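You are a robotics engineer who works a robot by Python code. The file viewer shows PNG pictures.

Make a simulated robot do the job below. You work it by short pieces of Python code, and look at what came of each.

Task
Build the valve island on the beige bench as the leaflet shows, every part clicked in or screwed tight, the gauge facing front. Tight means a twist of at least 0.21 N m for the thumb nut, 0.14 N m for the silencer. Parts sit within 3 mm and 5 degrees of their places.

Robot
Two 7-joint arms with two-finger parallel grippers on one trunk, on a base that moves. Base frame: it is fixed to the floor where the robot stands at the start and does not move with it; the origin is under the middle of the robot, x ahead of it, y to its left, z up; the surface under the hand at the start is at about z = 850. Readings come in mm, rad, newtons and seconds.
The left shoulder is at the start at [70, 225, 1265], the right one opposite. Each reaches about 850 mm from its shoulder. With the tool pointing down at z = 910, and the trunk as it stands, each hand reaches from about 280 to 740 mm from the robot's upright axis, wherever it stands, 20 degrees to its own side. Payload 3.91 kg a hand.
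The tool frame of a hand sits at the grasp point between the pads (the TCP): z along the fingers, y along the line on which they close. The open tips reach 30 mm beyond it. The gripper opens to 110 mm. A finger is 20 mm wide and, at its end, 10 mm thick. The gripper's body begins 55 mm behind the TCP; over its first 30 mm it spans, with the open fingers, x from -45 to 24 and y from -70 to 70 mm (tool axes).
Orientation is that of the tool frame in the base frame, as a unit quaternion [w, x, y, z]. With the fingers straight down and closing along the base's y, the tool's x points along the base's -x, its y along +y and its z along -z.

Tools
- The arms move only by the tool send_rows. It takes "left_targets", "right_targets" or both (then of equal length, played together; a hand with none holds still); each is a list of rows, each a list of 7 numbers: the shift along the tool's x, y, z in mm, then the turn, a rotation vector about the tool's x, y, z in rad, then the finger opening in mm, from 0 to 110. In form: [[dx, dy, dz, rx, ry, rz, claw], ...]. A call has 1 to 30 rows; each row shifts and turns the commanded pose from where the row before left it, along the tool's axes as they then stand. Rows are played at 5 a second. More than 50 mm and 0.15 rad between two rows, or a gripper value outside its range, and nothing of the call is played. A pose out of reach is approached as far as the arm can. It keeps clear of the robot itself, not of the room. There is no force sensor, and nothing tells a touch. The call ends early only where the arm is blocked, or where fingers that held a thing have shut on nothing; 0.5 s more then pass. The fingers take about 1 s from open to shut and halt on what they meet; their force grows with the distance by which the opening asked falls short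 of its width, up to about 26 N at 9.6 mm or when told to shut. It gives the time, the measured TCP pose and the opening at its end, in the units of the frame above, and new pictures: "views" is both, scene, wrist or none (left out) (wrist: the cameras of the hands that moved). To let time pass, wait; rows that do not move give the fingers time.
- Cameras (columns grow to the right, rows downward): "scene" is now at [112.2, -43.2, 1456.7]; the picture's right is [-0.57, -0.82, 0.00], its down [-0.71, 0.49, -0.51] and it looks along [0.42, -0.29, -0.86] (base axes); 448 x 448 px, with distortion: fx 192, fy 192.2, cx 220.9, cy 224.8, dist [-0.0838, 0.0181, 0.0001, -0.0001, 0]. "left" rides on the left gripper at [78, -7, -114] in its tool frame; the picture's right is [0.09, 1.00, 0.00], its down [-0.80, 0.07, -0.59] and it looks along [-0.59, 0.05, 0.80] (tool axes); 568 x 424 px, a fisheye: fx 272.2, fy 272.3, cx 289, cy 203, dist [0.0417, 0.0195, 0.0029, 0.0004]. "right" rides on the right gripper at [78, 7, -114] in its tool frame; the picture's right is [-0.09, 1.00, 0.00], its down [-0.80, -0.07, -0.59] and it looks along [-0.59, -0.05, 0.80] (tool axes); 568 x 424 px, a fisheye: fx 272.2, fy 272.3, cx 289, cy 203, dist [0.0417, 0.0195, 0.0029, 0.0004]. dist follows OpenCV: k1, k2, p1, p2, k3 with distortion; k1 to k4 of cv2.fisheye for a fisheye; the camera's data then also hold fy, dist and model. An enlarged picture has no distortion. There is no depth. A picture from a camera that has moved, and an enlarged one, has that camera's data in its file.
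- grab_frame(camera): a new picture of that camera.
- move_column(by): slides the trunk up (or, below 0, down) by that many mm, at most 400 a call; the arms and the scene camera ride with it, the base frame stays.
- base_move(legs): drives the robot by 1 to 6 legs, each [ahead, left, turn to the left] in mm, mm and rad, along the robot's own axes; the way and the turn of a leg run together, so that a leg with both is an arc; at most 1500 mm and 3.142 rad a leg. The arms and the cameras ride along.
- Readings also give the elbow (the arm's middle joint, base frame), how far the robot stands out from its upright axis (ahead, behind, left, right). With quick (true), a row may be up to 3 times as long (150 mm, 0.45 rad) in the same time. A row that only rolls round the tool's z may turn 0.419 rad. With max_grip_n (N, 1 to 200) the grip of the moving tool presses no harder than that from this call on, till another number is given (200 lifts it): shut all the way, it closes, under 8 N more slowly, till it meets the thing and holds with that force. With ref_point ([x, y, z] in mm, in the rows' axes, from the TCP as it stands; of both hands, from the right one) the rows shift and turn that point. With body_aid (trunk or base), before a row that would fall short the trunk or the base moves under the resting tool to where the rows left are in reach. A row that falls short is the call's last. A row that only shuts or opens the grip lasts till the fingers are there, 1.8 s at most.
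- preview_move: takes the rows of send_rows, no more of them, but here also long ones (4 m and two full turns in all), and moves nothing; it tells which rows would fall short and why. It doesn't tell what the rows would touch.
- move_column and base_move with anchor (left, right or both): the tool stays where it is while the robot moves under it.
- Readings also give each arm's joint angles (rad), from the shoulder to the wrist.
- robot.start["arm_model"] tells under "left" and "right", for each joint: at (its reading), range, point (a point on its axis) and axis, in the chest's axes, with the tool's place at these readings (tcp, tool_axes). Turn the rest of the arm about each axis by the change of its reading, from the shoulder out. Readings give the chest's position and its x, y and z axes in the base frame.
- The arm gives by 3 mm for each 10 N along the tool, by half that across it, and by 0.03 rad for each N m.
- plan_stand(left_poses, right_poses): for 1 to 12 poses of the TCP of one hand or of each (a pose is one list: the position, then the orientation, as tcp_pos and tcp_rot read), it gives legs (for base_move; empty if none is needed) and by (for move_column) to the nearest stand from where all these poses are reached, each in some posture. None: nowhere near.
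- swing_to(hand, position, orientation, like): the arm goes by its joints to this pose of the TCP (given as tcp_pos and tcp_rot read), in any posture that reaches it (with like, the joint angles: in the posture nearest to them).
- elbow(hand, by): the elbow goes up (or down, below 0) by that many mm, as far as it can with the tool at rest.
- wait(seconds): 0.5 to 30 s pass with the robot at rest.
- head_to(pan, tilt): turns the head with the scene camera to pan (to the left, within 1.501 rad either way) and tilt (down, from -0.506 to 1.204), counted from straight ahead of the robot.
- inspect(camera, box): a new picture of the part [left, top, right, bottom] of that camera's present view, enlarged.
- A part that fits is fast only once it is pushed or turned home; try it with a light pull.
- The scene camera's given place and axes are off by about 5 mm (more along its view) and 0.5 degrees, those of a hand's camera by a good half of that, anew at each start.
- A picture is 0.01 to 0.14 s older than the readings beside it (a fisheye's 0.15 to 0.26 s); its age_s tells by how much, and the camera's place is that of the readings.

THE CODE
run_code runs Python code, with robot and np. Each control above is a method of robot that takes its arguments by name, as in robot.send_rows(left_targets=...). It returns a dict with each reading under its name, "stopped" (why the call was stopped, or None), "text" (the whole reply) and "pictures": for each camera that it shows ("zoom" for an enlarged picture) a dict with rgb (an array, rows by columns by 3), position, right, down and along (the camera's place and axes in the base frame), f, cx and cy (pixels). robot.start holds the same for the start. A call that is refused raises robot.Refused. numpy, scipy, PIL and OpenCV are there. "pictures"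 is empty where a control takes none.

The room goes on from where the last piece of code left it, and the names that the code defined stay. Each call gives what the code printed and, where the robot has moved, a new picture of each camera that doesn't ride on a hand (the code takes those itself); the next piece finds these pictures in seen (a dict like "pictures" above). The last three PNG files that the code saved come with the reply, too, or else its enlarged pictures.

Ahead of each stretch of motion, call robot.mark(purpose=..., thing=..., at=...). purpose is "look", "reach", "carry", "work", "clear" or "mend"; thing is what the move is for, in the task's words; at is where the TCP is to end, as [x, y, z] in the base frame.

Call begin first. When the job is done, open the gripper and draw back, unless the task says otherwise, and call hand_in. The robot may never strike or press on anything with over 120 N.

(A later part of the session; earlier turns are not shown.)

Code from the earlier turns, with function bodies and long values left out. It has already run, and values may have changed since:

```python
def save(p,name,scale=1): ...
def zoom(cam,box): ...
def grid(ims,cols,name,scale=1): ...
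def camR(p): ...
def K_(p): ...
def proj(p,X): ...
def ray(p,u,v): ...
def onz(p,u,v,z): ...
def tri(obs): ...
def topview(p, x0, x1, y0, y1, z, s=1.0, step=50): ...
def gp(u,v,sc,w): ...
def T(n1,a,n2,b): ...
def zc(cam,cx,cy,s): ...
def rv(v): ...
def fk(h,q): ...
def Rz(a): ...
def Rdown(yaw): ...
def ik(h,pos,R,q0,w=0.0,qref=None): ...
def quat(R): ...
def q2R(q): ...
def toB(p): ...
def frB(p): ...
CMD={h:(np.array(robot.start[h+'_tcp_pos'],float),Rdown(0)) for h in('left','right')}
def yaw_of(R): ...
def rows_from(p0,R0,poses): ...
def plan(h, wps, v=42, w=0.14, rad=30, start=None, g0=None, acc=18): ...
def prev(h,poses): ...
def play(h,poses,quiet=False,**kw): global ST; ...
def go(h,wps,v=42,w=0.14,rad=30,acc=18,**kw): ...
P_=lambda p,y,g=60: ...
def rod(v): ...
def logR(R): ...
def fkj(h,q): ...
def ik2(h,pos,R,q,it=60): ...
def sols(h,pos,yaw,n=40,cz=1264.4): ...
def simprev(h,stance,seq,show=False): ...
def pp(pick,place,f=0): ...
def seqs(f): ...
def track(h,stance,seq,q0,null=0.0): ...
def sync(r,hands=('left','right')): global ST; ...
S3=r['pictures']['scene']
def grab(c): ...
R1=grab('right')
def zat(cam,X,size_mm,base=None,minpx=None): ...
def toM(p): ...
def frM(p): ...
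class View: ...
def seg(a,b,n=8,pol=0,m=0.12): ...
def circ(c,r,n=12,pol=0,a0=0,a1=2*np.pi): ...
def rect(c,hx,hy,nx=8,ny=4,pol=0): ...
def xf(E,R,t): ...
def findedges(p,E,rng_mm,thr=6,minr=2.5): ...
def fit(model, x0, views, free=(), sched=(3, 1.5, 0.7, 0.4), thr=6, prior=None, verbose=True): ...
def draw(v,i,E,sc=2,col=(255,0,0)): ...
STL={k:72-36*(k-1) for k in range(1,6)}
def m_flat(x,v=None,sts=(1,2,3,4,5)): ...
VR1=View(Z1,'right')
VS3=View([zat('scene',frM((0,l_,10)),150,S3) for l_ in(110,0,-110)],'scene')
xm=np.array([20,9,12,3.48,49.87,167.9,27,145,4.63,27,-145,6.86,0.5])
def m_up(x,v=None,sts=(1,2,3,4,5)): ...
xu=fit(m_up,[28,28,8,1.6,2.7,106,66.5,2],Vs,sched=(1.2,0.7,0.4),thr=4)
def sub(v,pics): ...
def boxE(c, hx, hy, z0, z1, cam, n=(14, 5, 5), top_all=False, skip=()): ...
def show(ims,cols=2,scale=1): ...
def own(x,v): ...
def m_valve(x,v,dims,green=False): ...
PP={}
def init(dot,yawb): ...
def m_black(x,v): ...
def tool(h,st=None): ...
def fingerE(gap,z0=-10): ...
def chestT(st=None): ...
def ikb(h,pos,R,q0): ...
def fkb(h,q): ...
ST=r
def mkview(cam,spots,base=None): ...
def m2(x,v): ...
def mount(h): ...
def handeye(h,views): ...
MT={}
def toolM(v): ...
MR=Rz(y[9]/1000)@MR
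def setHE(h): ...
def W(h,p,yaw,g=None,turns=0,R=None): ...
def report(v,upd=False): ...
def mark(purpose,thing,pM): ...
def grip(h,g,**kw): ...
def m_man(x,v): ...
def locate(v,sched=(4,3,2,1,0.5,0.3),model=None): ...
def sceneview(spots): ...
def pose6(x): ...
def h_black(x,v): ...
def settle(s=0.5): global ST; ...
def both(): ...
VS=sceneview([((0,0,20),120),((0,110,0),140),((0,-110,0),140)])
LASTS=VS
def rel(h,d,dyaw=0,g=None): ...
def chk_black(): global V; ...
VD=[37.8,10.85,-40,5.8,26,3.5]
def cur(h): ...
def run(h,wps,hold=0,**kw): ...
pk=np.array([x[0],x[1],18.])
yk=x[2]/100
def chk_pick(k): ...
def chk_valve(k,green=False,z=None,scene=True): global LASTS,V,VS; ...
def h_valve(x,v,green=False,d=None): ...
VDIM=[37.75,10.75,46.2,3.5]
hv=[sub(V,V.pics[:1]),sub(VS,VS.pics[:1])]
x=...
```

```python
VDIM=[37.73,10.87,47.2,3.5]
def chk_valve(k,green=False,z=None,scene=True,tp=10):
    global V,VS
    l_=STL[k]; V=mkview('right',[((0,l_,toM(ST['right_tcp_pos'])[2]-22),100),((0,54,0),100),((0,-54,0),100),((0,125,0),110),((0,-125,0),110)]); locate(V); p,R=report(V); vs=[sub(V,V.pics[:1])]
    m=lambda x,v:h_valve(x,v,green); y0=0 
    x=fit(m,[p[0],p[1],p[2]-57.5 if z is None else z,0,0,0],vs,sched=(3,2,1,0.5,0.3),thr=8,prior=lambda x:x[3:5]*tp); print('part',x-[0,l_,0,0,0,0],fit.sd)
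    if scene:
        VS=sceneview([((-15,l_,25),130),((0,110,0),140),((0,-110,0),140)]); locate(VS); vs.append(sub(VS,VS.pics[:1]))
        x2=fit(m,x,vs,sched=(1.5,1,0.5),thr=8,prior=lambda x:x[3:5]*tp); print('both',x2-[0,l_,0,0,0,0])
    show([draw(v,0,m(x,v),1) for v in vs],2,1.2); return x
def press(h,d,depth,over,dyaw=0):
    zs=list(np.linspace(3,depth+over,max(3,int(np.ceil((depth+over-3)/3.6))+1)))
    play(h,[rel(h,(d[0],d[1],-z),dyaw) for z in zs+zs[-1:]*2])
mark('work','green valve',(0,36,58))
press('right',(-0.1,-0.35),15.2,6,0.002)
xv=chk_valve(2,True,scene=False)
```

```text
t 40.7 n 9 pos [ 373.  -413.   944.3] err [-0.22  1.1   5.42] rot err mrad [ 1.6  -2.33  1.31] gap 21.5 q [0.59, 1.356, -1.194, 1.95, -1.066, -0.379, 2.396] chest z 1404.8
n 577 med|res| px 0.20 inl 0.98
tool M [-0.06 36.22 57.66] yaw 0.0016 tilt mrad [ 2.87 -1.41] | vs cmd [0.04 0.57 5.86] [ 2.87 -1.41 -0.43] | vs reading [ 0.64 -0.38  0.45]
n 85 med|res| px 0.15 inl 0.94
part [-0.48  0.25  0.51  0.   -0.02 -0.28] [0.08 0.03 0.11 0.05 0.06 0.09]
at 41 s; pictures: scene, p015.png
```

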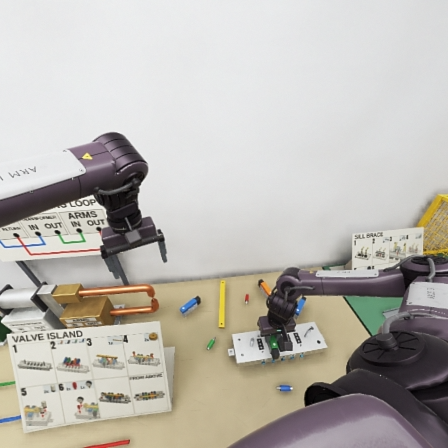

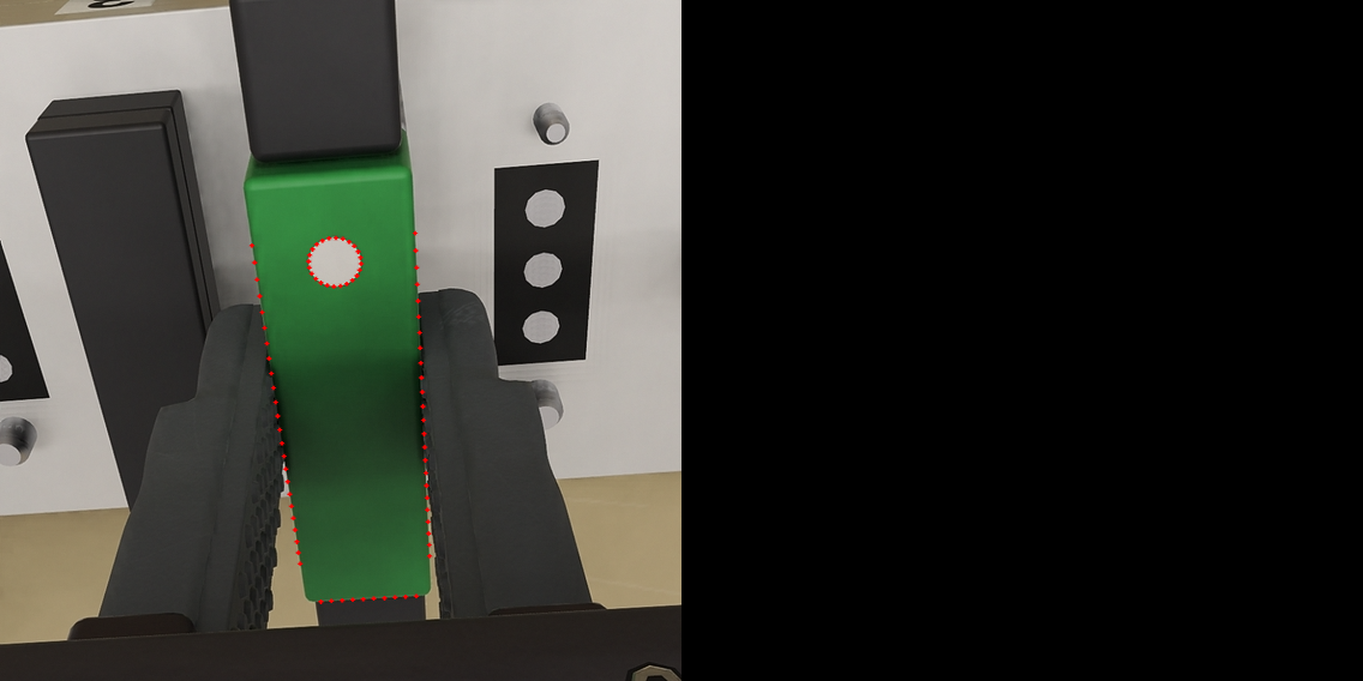

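```python
def quicktool(h='right'):
    global V
    V=mkview(h,[((0,54,0),100),((0,-54,0),100),((0,125,0),110),((0,-125,0),110)]); locate(V); return report(V)
def pull(h='right',by=1.9):
    z0=toolM(V)[0][2]; d=z0-toM(CMD[h][0])[2]+by
    play(h,[rel(h,(0,0,z)) for z in(d*0.6,d,d,d)]); p,R=quicktool(h); print('rose by',p[2]-z0); return p[2]-z0
pull()
```

```text
t 41.6 n 4 pos [ 372.9 -413.1  944.3] err [-0.32  1.   -2.35] rot err mrad [ 3.57 -2.7   1.31] gap 21.5 q [0.586, 1.363, -1.194, 1.962, -1.061, -0.38, 2.402] chest z 1403.0
n 478 med|res| px 0.18 inl 0.97
tool M [-0.05 36.08 57.68] yaw 0.0015 tilt mrad [ 5.43 -1.34] | vs cmd [ 0.05  0.43 -1.89] [ 5.43 -1.34 -0.49] | vs reading [ 0.71 -0.38  0.46]
rose by 0.010752984300822277
at 42 s; pictures: scene, 266_zoom.png, 267_zoom.png, 268_zoom.png
```

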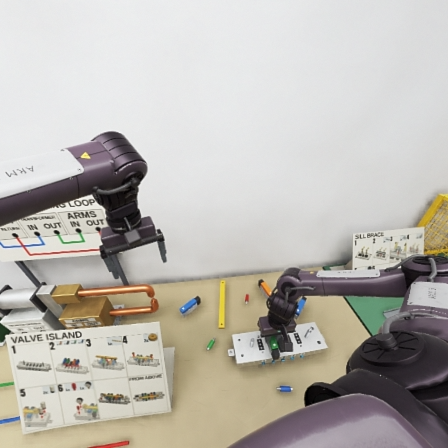

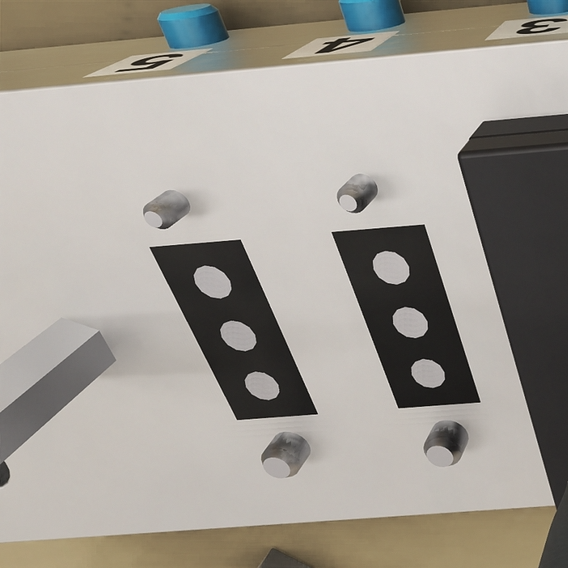

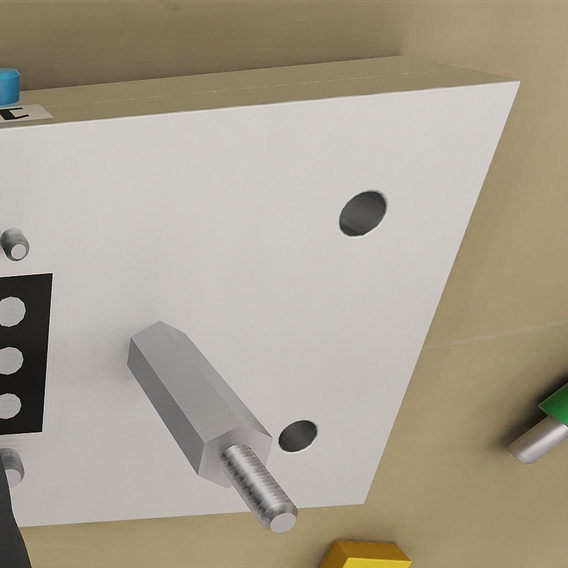

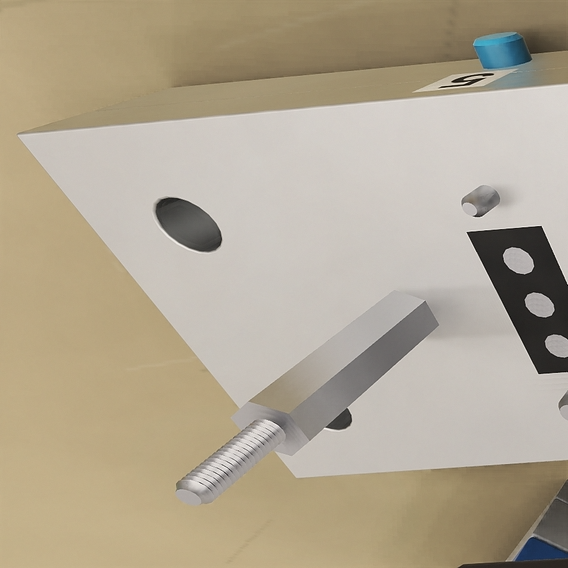

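```python
x=PP['orange']; pk=np.array([x[0],x[1],18.]); yk=x[2]/100
mark('clear','green valve',(0,36,95))
play('right',[rel('right',(0,0,-1.7),g=34)],quiet=True)
mark('reach','orange valve',pk)
run('right',[W('right',(0,36,100),0,38),W('right',(pk[0]-5,pk[1],75),yk,44),W('right',pk,yk,44)],hold=1,acc=14,rad=22)
v=chk_pick('orange')
```

```text
t 45.9 n 12 pos [ 565.6 -557.1  906.1] err [-0.54 -0.02  1.02] rot err mrad [ 1.66 -6.11  2.3 ] gap 42.6 q [0.949, 0.808, -1.18, 0.635, -1.176, -0.175, 1.391] chest z 1404.7
Traceback (most recent call last):
  File "code42", line 7, in <module>
    v=chk_pick('orange')
  File "code37", line 16, in chk_pick
    xx=fit(lambda x_,v:m_valve(x_,v,VD,k=='green'),x[:3],[v],sched=(3,2,1,0.5)); print('valve in tool',(np.array([xx[0],xx[1],6])-p)@R,xx[2]/100-yaw_of(R))
  File "code20", line 61, in fit
    s=least_squares(res,np.r_[x,np.zeros(6*len(free))],loss='cauchy',f_scale=max(0.5,rg*1.2),diff_step=None,max_nfev=40)
  File "code20", line 57, in res
    if len(idx): out.append(((proj(v.pic(i,d),E[idx,:3])-q)*n).sum(1))
                                              ~^^^^^^^^
IndexError: index 57 is out of bounds for axis 0 with size 57
at 46 s; pictures: scene, 274_zoom.png
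```

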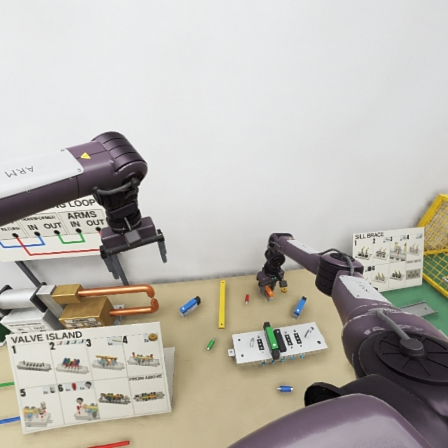

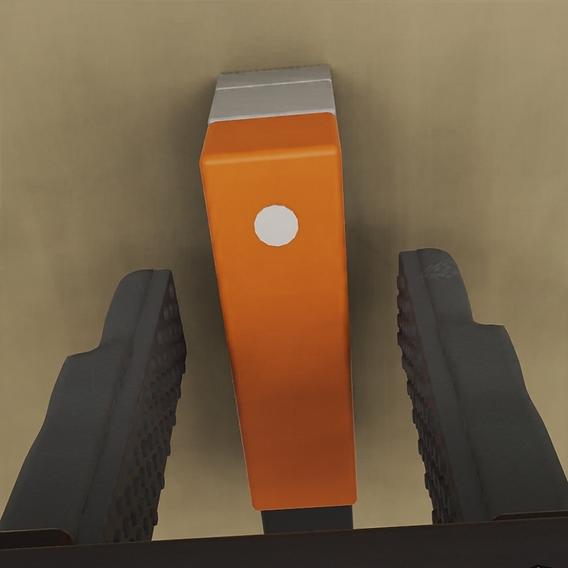

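```python
_boxE=boxE
def boxE(c,hx,hy,z0,z1,cam,**kw):
    cam=np.array(cam,float)
    if abs(cam[1]-c[1])<hy+12: cam[1]=c[1]
    return _boxE(c,hx,hy,z0,z1,cam,**kw)
grip('right',0,quiet=True)
mark('carry','orange valve',(0,-36,58))
run('right',[W('right',(pk[0],pk[1],95),yk),W('right',(0,-36,95),0),W('right',(0,-36,73),0)],acc=12,rad=25); settle(0.8)
FREE=[1,5]
xv=chk_valve(4)
```

```text
t 50.2 n 11 pos [ 346.2 -481.8  962. ] err [-1.11 -0.9   1.92] rot err mrad [0.74 3.93 1.34] gap 21.7 q [0.508, 1.571, -1.166, 1.967, -0.953, -0.241, 2.262] chest z 1404.9
n 418 med|res| px 0.20 inl 0.97
tool M [  0.18 -36.25  74.82] yaw 0.0008 tilt mrad [-1.83  2.73] | vs cmd [ 0.18 -0.25  1.82] [-1.83  2.73  0.82] | vs reading [ 1.02  0.93 -0.1 ]
n 104 med|res| px 0.15 inl 0.93
part [-0.06 -0.36 16.45 -0.01  0.06  0.  ] [0.07 0.03 0.09 0.05 0.09 0.07]
n 260 med|res| px 0.21 inl 0.97
n 175 med|res| px 0.39 inl 0.86
both [-0.12 -0.35 16.65 -0.03  0.09  0.11]
at 51 s; pictures: scene, p016.png
```

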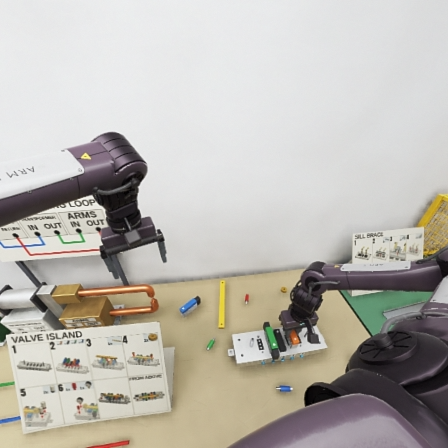

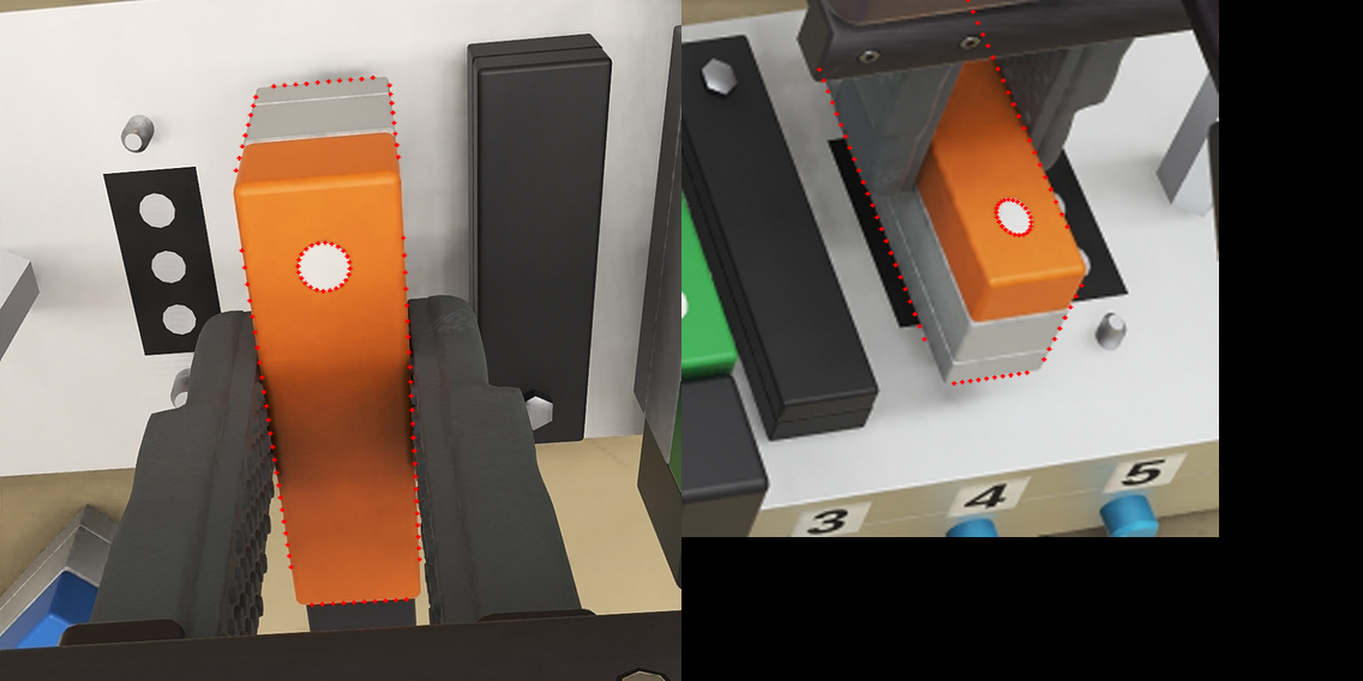

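```python
mark('work','orange valve',(0,-36,58))
press('right',(0.1,0.35),16.5,5.5)
xv=chk_valve(4,scene=False)
if abs(xv[2])<0.7: pull(by=1.5)
```

```text
t 52.9 n 9 pos [ 347.1 -479.   945.6] err [-0.43  1.61  7.52] rot err mrad [-1.97  0.37  1.34] gap 21.7 q [0.487, 1.531, -1.18, 1.918, -0.918, -0.255, 2.234] chest z 1406.0
n 388 med|res| px 0.21 inl 0.96
tool M [ -0.14 -35.75  58.49] yaw 0.0006 tilt mrad [-1.28 -0.71] | vs cmd [-0.24 -0.1   7.49] [-1.28 -0.71  0.64] | vs reading [ 0.74 -1.45 -0.03]
n 106 med|res| px 0.11 inl 0.93
part [-0.18  0.13  0.12 -0.01 -0.32 -0.04] [0.05 0.03 0.07 0.05 0.08 0.07]
t 53.8 n 4 pos [ 347.1 -479.   945.6] err [-0.43  1.61 -1.47] rot err mrad [-1.6   2.33  1.34] gap 21.7 q [0.485, 1.538, -1.178, 1.932, -0.918, -0.26, 2.243] chest z 1404.4
n 321 med|res| px 0.23 inl 0.96
tool M [ -0.12 -35.85  58.5 ] yaw 0.0006 tilt mrad [0.03 0.3 ] | vs cmd [-0.22 -0.2  -1.49] [0.03 0.3  0.64] | vs reading [ 0.77 -1.54 -0.02]
rose by 0.008991080762669412
at 54 s; pictures: scene, p017.png
```

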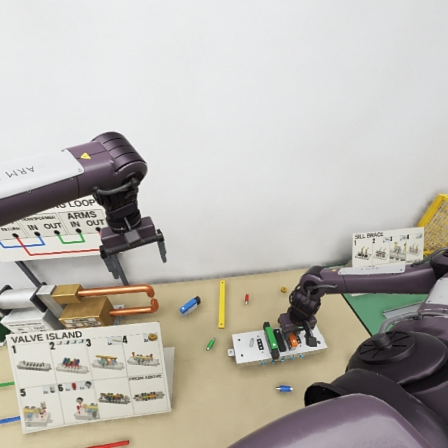

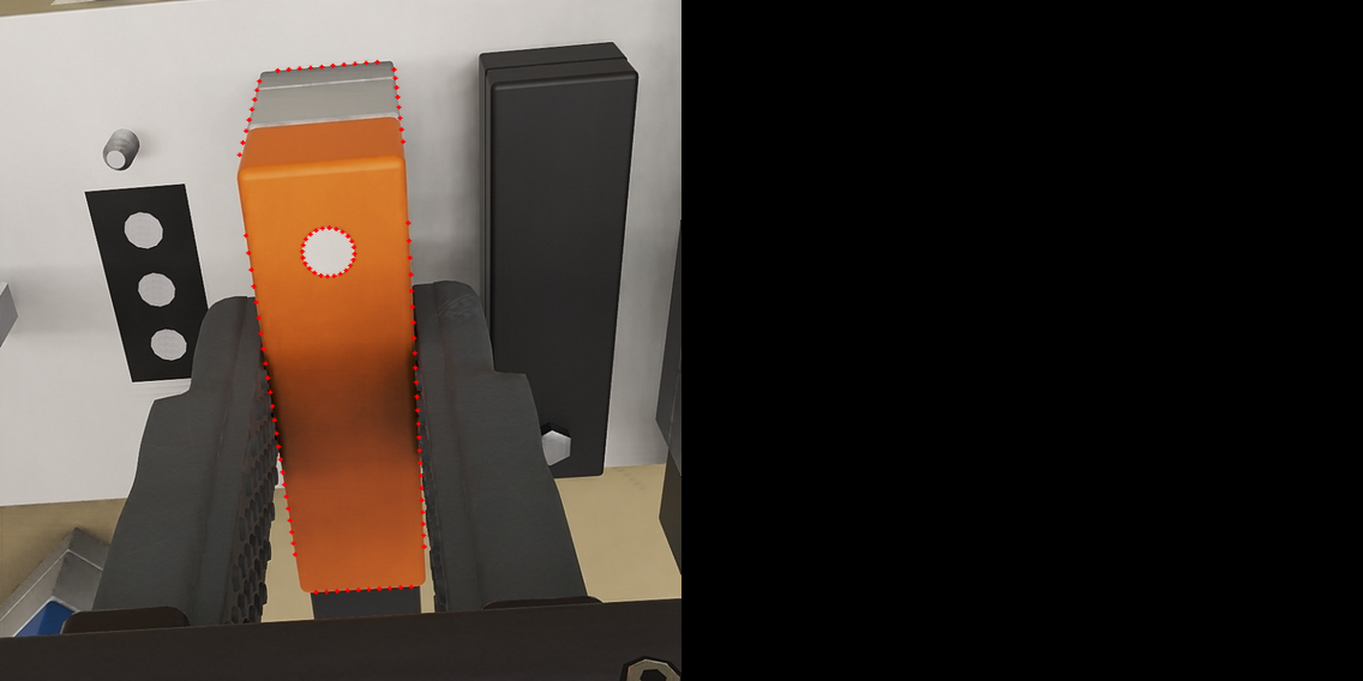

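```python
x=PP['blueR']; pk=np.array([x[0],x[1],20.]); yk=x[2]/100
wps=[W('right',(0,-36,104),0,38),W('right',(pk[0],pk[1],90),yk,44),W('right',pk,yk,44)]
t=prev('right',plan('right',wps+[W('right',(pk[0],pk[1],100),yk),W('right',(90,-75,100),0),W('right',(0,-72,100),0),W('right',(0,-72,58),0)])); print(t)
if 'every' in t:
    mark('clear','orange valve',(0,-36,95))
    play('right',[rel('right',(0,0,-1.5),g=34)],quiet=True)
    mark('reach','blue valve',pk)
    run('right',wps,hold=1,acc=14,rad=22)
    v=chk_pick('blueR')
```

```text
every row is in reach
t 58.0 n 12 pos [ 424.  -622.1  906.3] err [-1.13 -0.16 -0.78] rot err mrad [ 0.55 -2.78  1.16] gap 42.6 q [0.602, 1.292, -1.143, 1.204, -0.998, -0.037, 2.595] chest z 1406.6
Traceback (most recent call last):
  File "code45", line 10, in <module>
    v=chk_pick('blueR')
  File "code37", line 16, in chk_pick
    xx=fit(lambda x_,v:m_valve(x_,v,VD,k=='green'),x[:3],[v],sched=(3,2,1,0.5)); print('valve in tool',(np.array([xx[0],xx[1],6])-p)@R,xx[2]/100-yaw_of(R))
  File "code20", line 61, in fit
    s=least_squares(res,np.r_[x,np.zeros(6*len(free))],loss='cauchy',f_scale=max(0.5,rg*1.2),diff_step=None,max_nfev=40)
  File "code20", line 57, in res
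    if len(idx): out.append(((proj(v.pic(i,d),E[idx,:3])-q)*n).sum(1))
                                              ~^^^^^^^^
IndexError: index 58 is out of bounds for axis 0 with size 57
at 58 s; pictures: scene, 310_zoom.png
```

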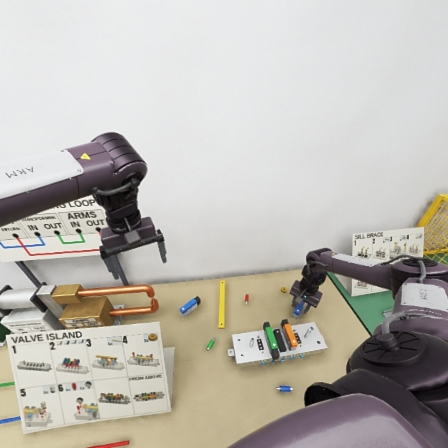

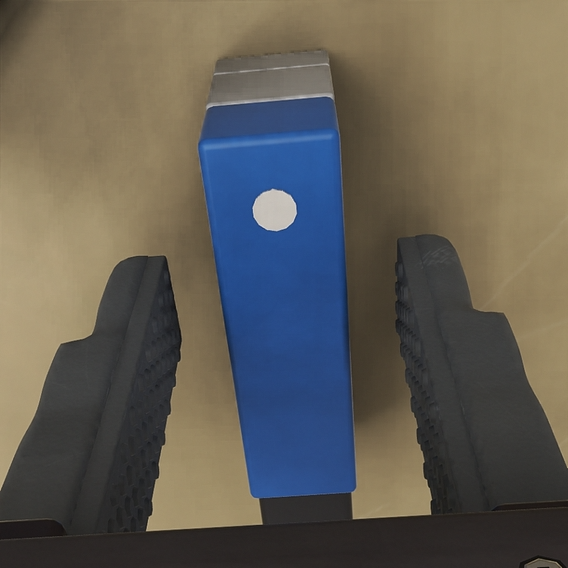

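```python
_fit=fit
def fit(model,x0,views,free=(),prior=None,**kw):
    x0=np.array(x0,float)
    d=_fit(lambda d,v:model(x0+d,v),np.zeros(len(x0)),views,free,prior=None if prior is None else (lambda d:prior(x0+d)),**kw)
    return x0+d
grip('right',0,quiet=True)
mark('carry','blue valve',(0,-72,60))
run('right',[W('right',(pk[0],pk[1],138),yk),W('right',(0,-72,138),0),W('right',(0,-72,79),0)],acc=12,rad=32); settle(0.8)
FREE=[1]
def m_man(x,v):
    E=[m_flat(xm,sts=FREE),m_up(xu,sts=FREE)]
    return np.vstack(E)
xv=chk_valve(5,z=toM(ST['right_tcp_pos'])[2]-59.5)
```

```text
t 62.1 n 13 pos [ 332.8 -515.1  966.1] err [-1.44 -0.65  0.02] rot err mrad [-1.23  4.3  -2.59] gap 21.7 q [0.496, 1.656, -1.204, 1.943, -0.878, -0.169, 2.189] chest z 1406.6
n 189 med|res| px 0.29 inl 0.94
tool M [ -0.62 -72.46  79.03] yaw -0.0025 tilt mrad [-0.93  3.14] | vs cmd [-0.62 -0.46  0.03] [-0.94  3.14 -2.51] | vs reading [ 0.21  0.56 -0.19]
n 99 med|res| px 0.12 inl 0.95
part [-1.16 -0.56 19.48  0.01 -0.05 -0.2 ] [0.08 0.03 0.1  0.05 0.1  0.07]
n 226 med|res| px 0.14 inl 0.97
n 168 med|res| px 0.36 inl 0.89
both [-1.11 -0.8  19.53 -0.51 -0.02 -0.21]
at 63 s; pictures: scene, p018.png
```

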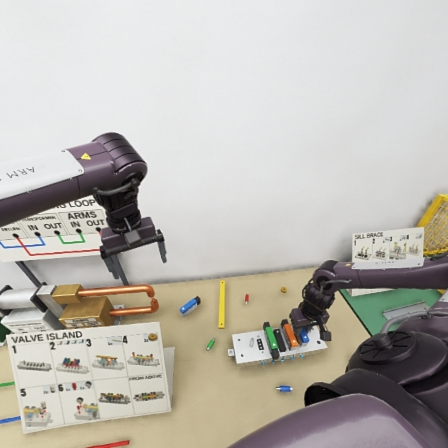

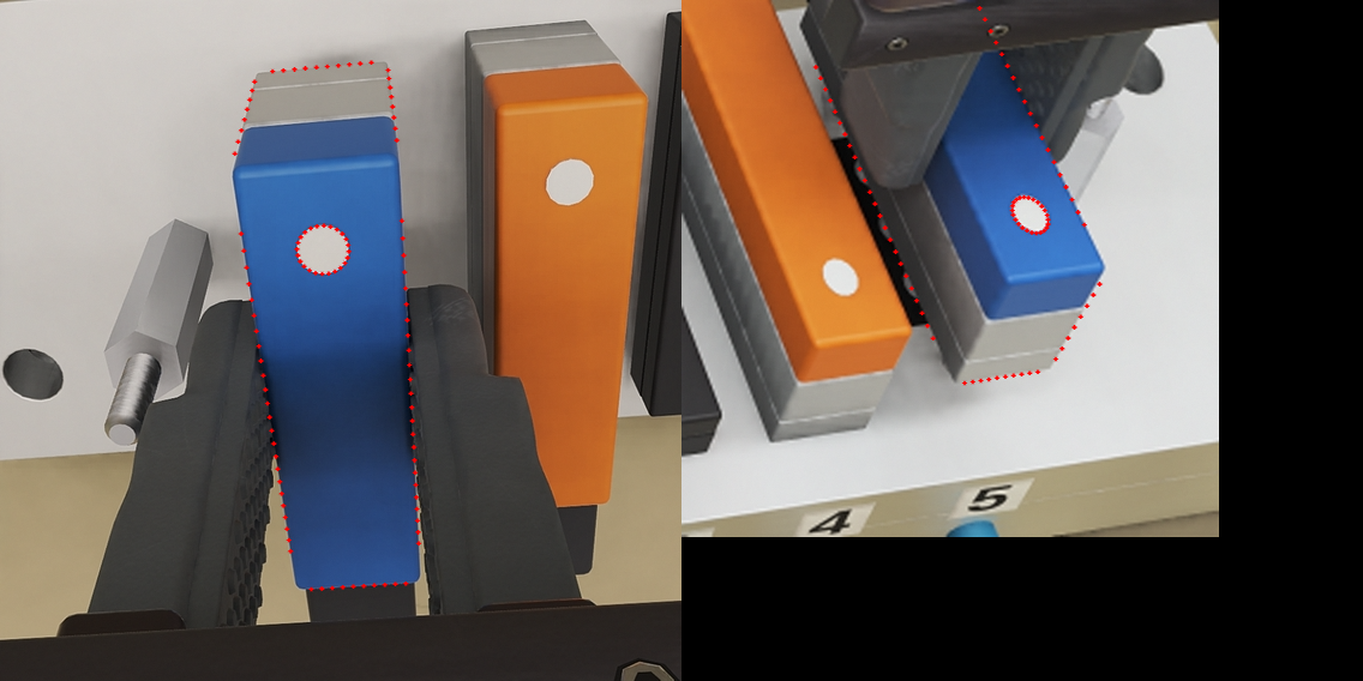

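```python
mark('work','blue valve',(0,-72,60))
press('right',(1.1,0.5),19.5,6,0.002)
xv=chk_valve(5,scene=False,z=0.5)
if abs(xv[2])<0.7: pull(by=1.9)
```

```text
t 65.0 n 10 pos [ 335.4 -515.   947.5] err [-0.05 -0.62  6.92] rot err mrad [-1.6   2.33 -4.59] gap 21.7 q [0.475, 1.6, -1.215, 1.885, -0.852, -0.187, 2.166] chest z 1405.6
n 172 med|res| px 0.27 inl 0.89
tool M [  0.13 -71.29  59.89] yaw -0.0022 tilt mrad [-2.13  1.08] | vs cmd [-0.97  0.21  6.39] [-2.14  1.08 -4.24] | vs reading [-1.15  0.8  -0.53]
n 110 med|res| px 0.11 inl 0.95
part [-0.27  0.56  0.32 -0.   -0.26 -0.21] [0.05 0.03 0.07 0.05 0.08 0.07]
t 65.9 n 4 pos [ 335.4 -515.   947.6] err [-0.05 -0.62 -1.27] rot err mrad [-3.56  2.7  -4.59] gap 21.7 q [0.473, 1.607, -1.215, 1.899, -0.85, -0.192, 2.173] chest z 1406.0
n 146 med|res| px 0.20 inl 0.92
tool M [  0.13 -71.39  59.84] yaw -0.0022 tilt mrad [-1.15  1.1 ] | vs cmd [-0.97  0.11 -1.94] [-1.15  1.1  -4.17] | vs reading [-1.15  0.71 -0.68]
rose by -0.04487386563829432
at 66 s; pictures: scene, p019.png
```

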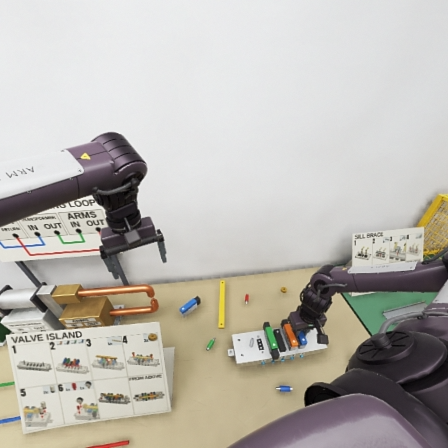

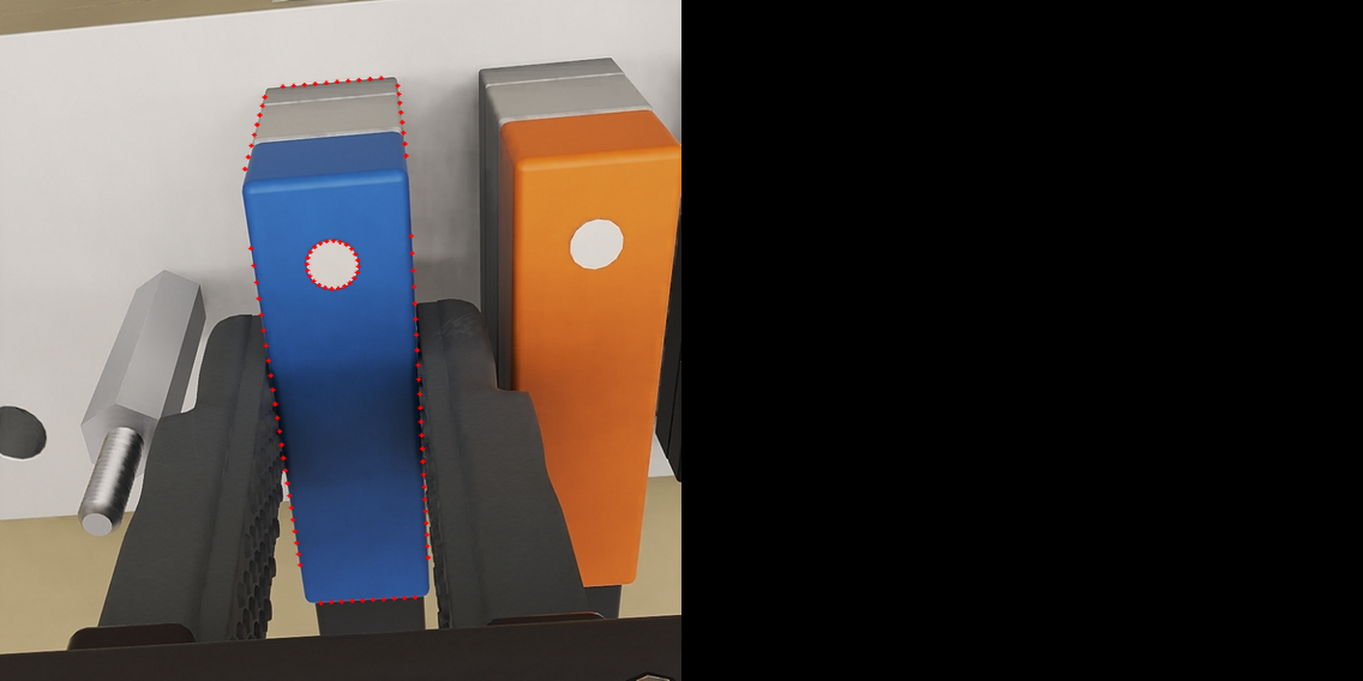

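```python
x=PP['blueL']; pk=np.array([x[0],x[1],20.]); yk=x[2]/100
for f in(0,np.pi):
    wps=[W('right',(0,-72,112),0,27),W('right',(pk[0],pk[1],100),yk+f,44),W('right',pk,yk+f,44)]
    pl_=plan('right',wps); print(f,len(pl_),prev('right',pl_))
    print(prev('right',plan('right',wps+[W('right',(pk[0],pk[1],120),yk+f),W('right',(0,72,138),f),W('right',(0,72,58),f)])))
g1=tri([(sub(VS3,[S3]).pic(0),311/2,605/2),(sub(VR1,[R1]).pic(0),752/1.5,300/1.5)]); g2=tri([(sub(VS3,[S3]).pic(0),298/2,576/2),(sub(VR1,[R1]).pic(0),790/1.5,345/1.5)]); print(g1,g2, toM([507,-90,1115]))
```

```text
0 16 right hand would fall short: row 9, 10, 11, 12, 13 (row 9: joint 5, 7 at its end (1 is at the shoulder); short by 20.0 mm and 0.052 rad; another posture of the arm reaches the last pose; with body_aid the robot looks for a place from which the rows are in reach)
right hand would fall short: row 9, 10, 11, 12, 13, 16 (row 9: joint 5, 7 at its end (1 is at the shoulder); short by 27.0 mm and 0.052 rad; another posture of the arm reaches the last pose; with body_aid the robot looks for a place from which the rows are in reach)
3.141592653589793 21 every row is in reach
every row is in reach
(array([187.17, 460.07,  34.03]), [12.208781090286195, 12.208781090286289]) (array([188.01, 465.06, 136.21]), [7.533266913482301, 7.5332669134822705]) [  6.93 386.21 227.92]
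at 66 s; pictures: scene
```

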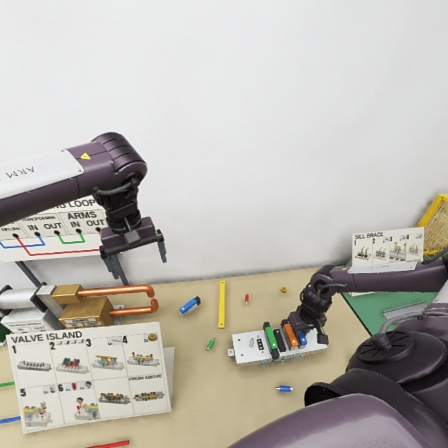

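```python
yk=x[2]/100+np.pi
mark('clear','blue valve',(0,-72,105))
play('right',[rel('right',(0,-0.5,-1.7),g=26.5)])
mark('reach','second blue valve',pk)
run('right',[W('right',(0,-72,118),0,26.5),W('right',(pk[0],pk[1],100),yk,44),W('right',pk,yk,44)],hold=1,acc=14,rad=22)
v=chk_pick('blueL')
```

```text
t 67.0 n 1 pos [ 334.8 -514.5  947.1] err [-0.47  0.35 -0.07] rot err mrad [-1.23  4.3  -4.59] gap 26.6 q [0.475, 1.607, -1.213, 1.895, -0.852, -0.187, 2.169] chest z 1406.6
t 72.2 n 23 pos [ 666.8 -206.9  904.7] err [ 4.04  1.31 -2.38] rot err mrad [ 1.2  1.6 -4.7] gap 42.7 q [1.201, -0.106, -2.211, 0.204, -1.031, 0.457, 0.279] chest z 1405.9
n 50 med|res| px 0.71 inl 0.70
valve in tool [-1.99  4.36 12.93] -3.1427206868026345
at 72 s; pictures: scene, p020.png
```

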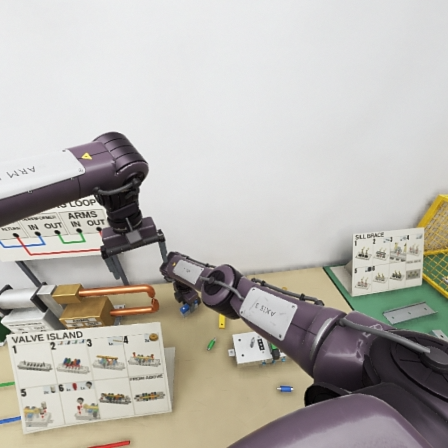

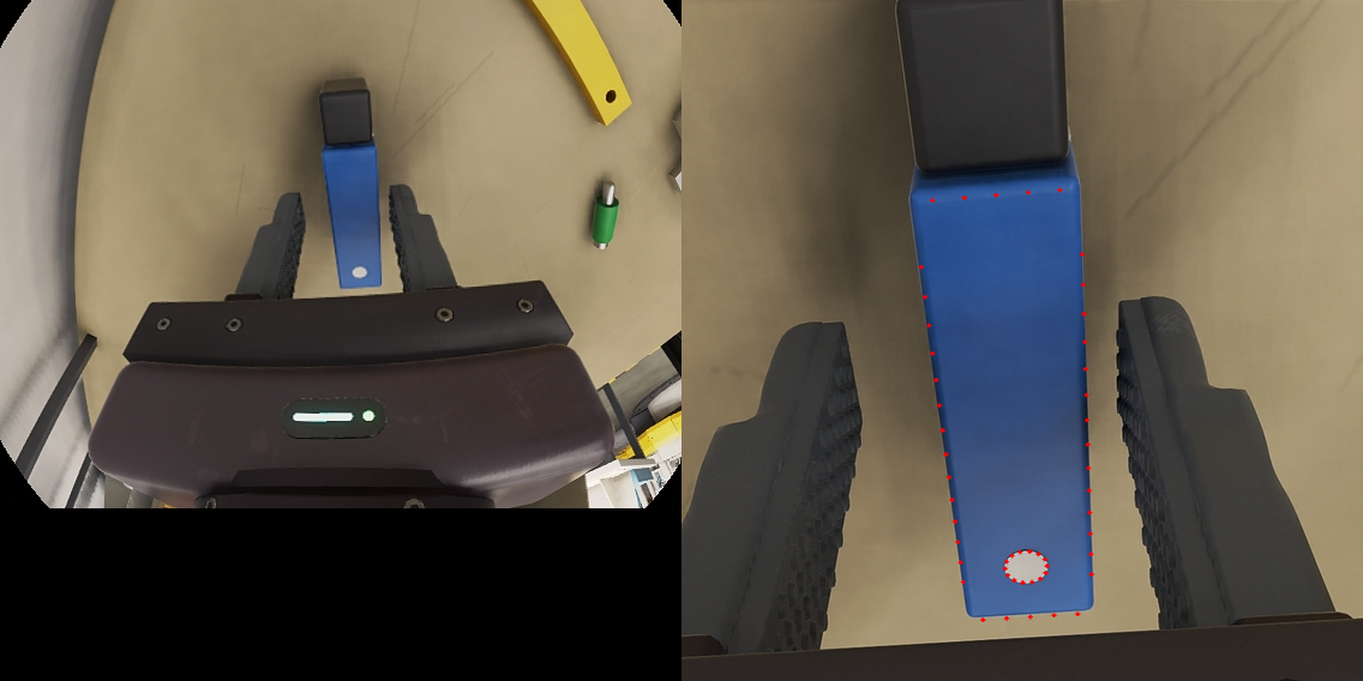

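```python
settle(0.7); print(np.array(ST['right_tcp_pos'])-CMD['right'][0],ST['chest position'])
v=chk_pick('blueL')
```

```text
[ 4.04  1.21 -2.38] [56.6, -63.2, 1405.9]
n 50 med|res| px 0.68 inl 0.66
valve in tool [-2.18  4.16 12.97] -3.1423557510223374
at 73 s; pictures: scene, p021.png
```

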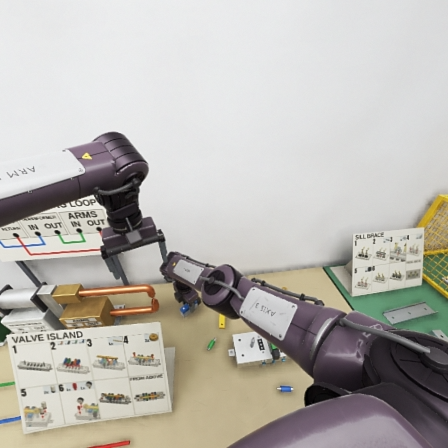

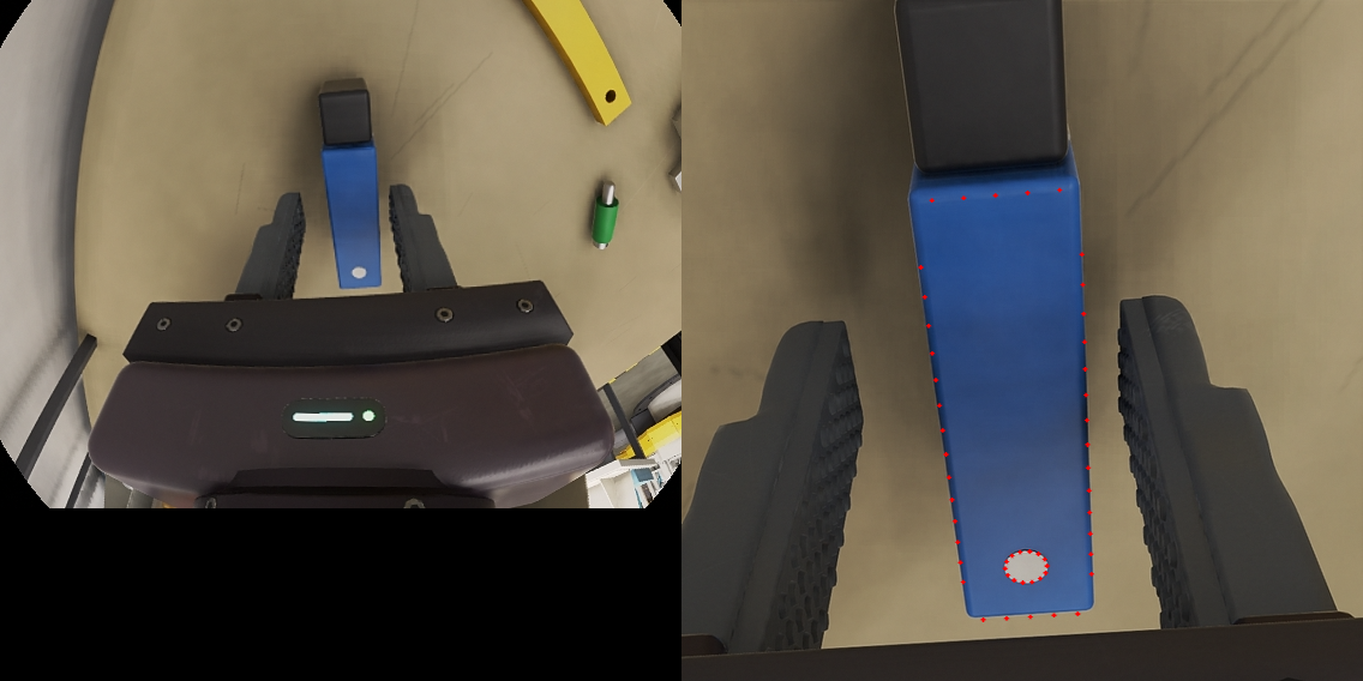

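```python
d=(MR.T@CMD['right'][1])@[-2.0,4.2,-1.0]
play('right',[rel('right',d,g=36),rel('right',d,g=0)])
mark('carry','second blue valve',(0,72,60))
p,_=cur('right')
run('right',[W('right',(p[0],p[1],115),yk),W('right',(0,72,145),np.pi),W('right',(0,72,82),np.pi)],acc=12,rad=32); settle(0.8)
PLACED=[2,4,5]; FREE=[]
def m_man(x,v):
    E=[m_flat(xm,sts=FREE),m_up(xu,sts=FREE)]+[circ((-26,STL[k],47.2),3.5,12,-1) for k in PLACED]
    return np.vstack(E)
def h_valve2(x,v):
    R,t=pose6(x); c=(v.t-t)@R; hx,hy,dz,dr=VDIM; z1=45.75
    return xf(np.vstack([boxE((0,0),hx,hy,0.2,z1,c,n=(24,10,8),skip=('x+',)),circ((-26,0,dz),dr,24,-1)]),R,t)
_hv=h_valve; h_valve=lambda x,v,green=False:h_valve2(x,v)
xv=chk_valve(1,z=toM(ST['right_tcp_pos'])[2]-59.5)
```

```text
t 74.3 n 2 pos [ 661.4 -205.5  905.1] err [ 3.23  1.98 -2.98] rot err mrad [-2.42  6.8  -0.3 ] gap 21.7 q [1.225, -0.049, -2.084, 0.302, -1.068, 0.332, 0.241] chest z 1403.4
t 78.1 n 14 pos [ 387.  -380.7  970.8] err [ 0.49 -0.43  1.72] rot err mrad [ 0.74  3.93 -2.59] gap 21.7 q [1.424, 1.272, -2.037, 2.032, -1.031, -0.298, -0.51] chest z 1404.0
n 161 med|res| px 0.35 inl 0.86
tool M [ 0.45 72.35 82.61] yaw 3.1383 tilt mrad [-1.78  2.44] | vs cmd [0.45 0.35 0.61] [-1.78  2.44 -3.32] | vs reading [-1.08 -0.96  0.49]
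n 85 med|res| px 0.18 inl 0.95
part [ 2.79  0.34 24.   -0.    0.01 -0.79] [0.18 0.03 0.21 0.05 0.05 0.08]
n 176 med|res| px 0.38 inl 0.95
n 133 med|res| px 0.40 inl 0.69
both [ 1.89  0.2  23.31 -0.03  0.01 -0.03]
at 79 s; pictures: scene, p022.png
```

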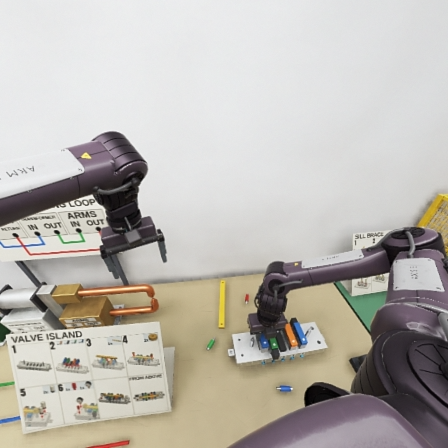

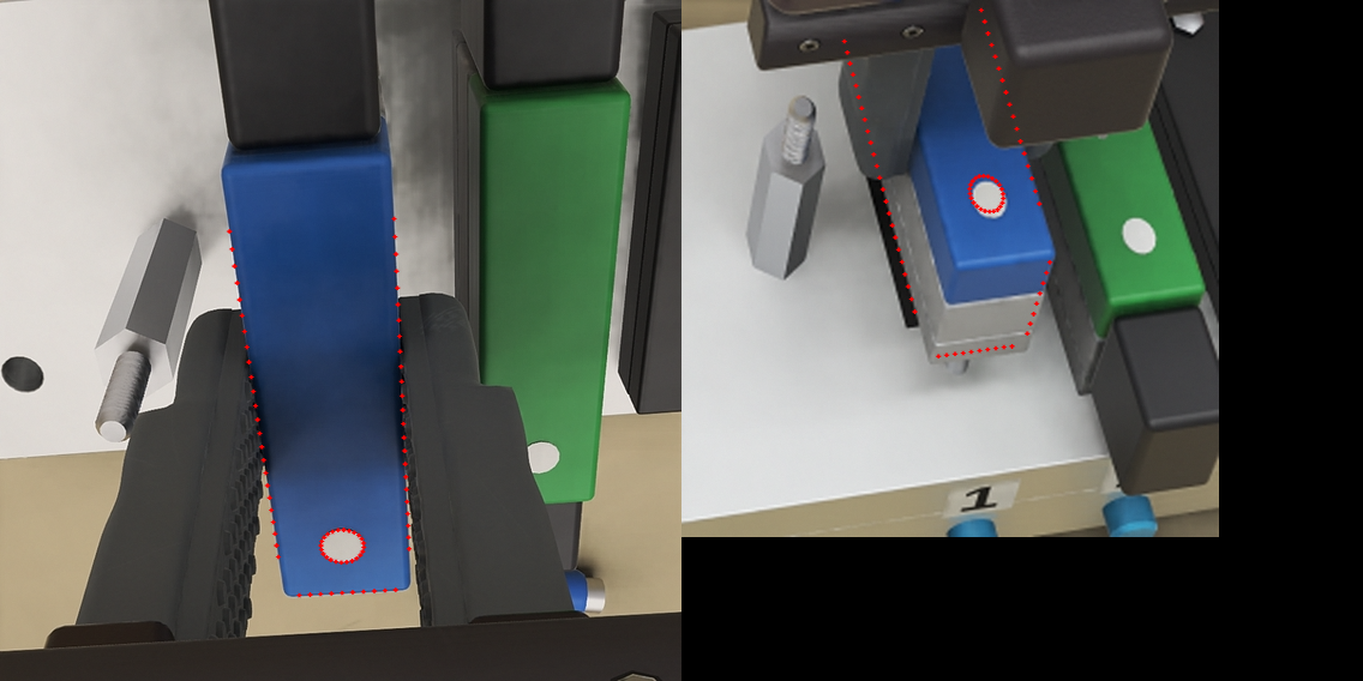

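```python
hv=[sub(V,V.pics[:1]),sub(VS,VS.pics[:1])]
def hv3(x,v):
    R,t=pose6(x); c=(v.t-t)@R; hx,hy,dz,dr=VDIM; z1=45.75
    return xf(np.vstack([boxE((0,0),hx,x[8],0.2,z1,c,n=(24,10,8),skip=('x+',)),circ((-x[6],0,x[7]),dr,24,-1)]),R,t)
for tp in (10,1):
    x=fit(hv3,[0.7,72.2,22.5,0,0,0,26,46.6,10.87],hv,sched=(1.5,1,0.5,0.3),thr=6,prior=lambda x:np.r_[x[3:5]*tp,(x[6:]-[26,46.6,10.87])*3]); print(x,fit.sd)
show([draw(v,0,hv3(x,v),1) for v in hv],2,1.2)
```

```text
n 143 med|res| px 0.17 inl 0.80
[ 1.72 71.93 23.15 -1.01  0.01 -0.7  25.64 47.19 10.94] [0.05 0.05 0.06 0.12 0.05 0.07 0.08 0.1  0.02]
n 143 med|res| px 0.23 inl 0.84
[ 1.54 71.94 23.1  -0.93  1.27 -0.52 26.07 46.92 10.99] [0.1  0.05 0.07 0.13 0.49 0.11 0.16 0.13 0.02]
at 79 s; pictures: p023.png
```

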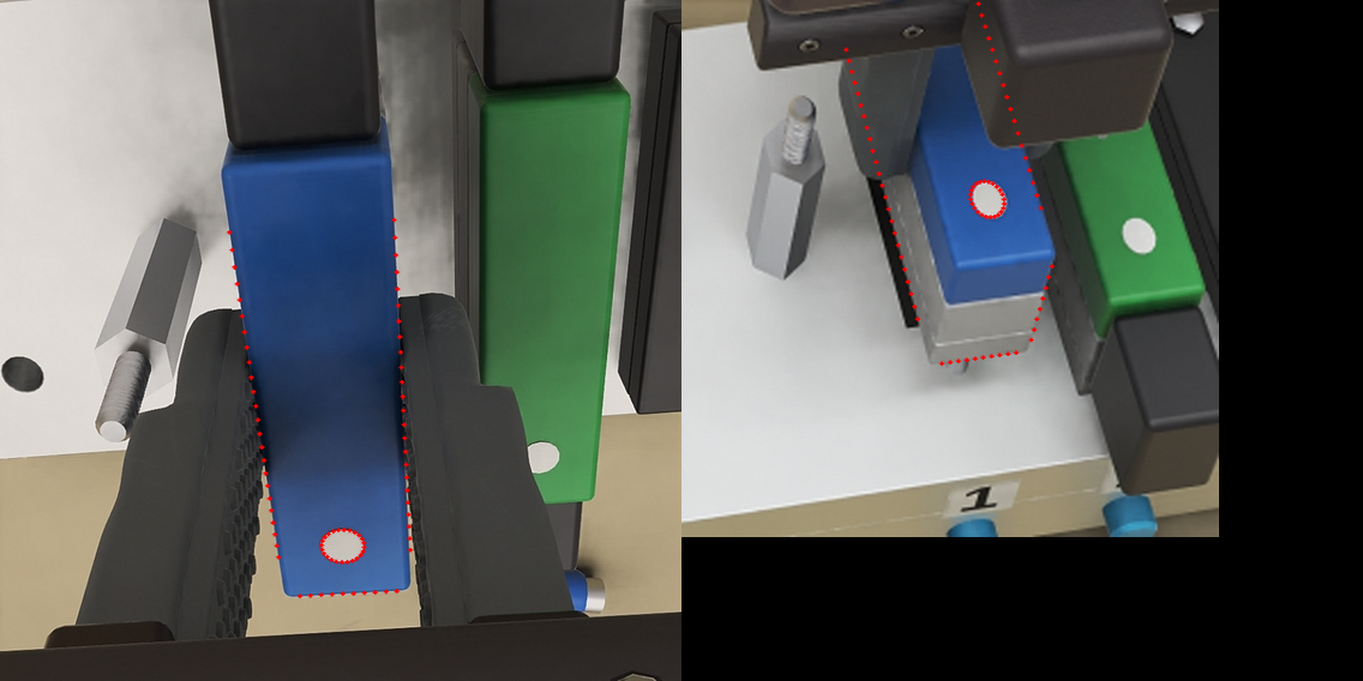

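```python
mark('work','second blue valve',(0,72,60))
zt=toolM(V)[0][2]-23.1
play('right',[rel('right',(-1.2,-0.1,-z),0.004) for z in(4,9,13,16.5,20,23.5,27,29,29,29)])
p,R=quicktool(); print('above seat',p[2]-zt)
if abs(p[2]-zt)<0.8: pull(by=1.9)
show([zat('scene',frM((-30,72,15)),110),zat('scene',frM((-20,0,15)),230)],2,1.4)
```

```text
t 81.0 n 10 pos [ 385.1 -379.2  945.9] err [-0.25  0.72  5.82] rot err mrad [0.   0.   1.27] gap 21.7 q [1.365, 1.23, -2.051, 1.972, -0.958, -0.314, -0.545] chest z 1403.9
n 134 med|res| px 0.41 inl 0.78
tool M [-1.59 71.82 59.74] yaw -3.1372 tilt mrad [ 1.49 -0.21] | vs cmd [-0.39 -0.08  6.74] [ 1.49 -0.21  0.36] | vs reading [ 0.11 -0.67  0.92]
above seat 0.2255143374366142
t 81.9 n 4 pos [ 385.3 -379.5  946.3] err [-0.05  0.42 -2.42] rot err mrad [7.   4.81 3.24] gap 21.7 q [1.365, 1.239, -2.049, 1.981, -0.962, -0.311, -0.546] chest z 1403.4
n 131 med|res| px 0.37 inl 0.81
tool M [-1.4  71.53 59.97] yaw -3.1367 tilt mrad [4.86 3.22] | vs cmd [-0.2  -0.37 -1.67] [4.86 3.22 0.88] | vs reading [ 0.   -0.74  0.75]
rose by 0.23283031449788893
at 82 s; pictures: scene, p024.png
```

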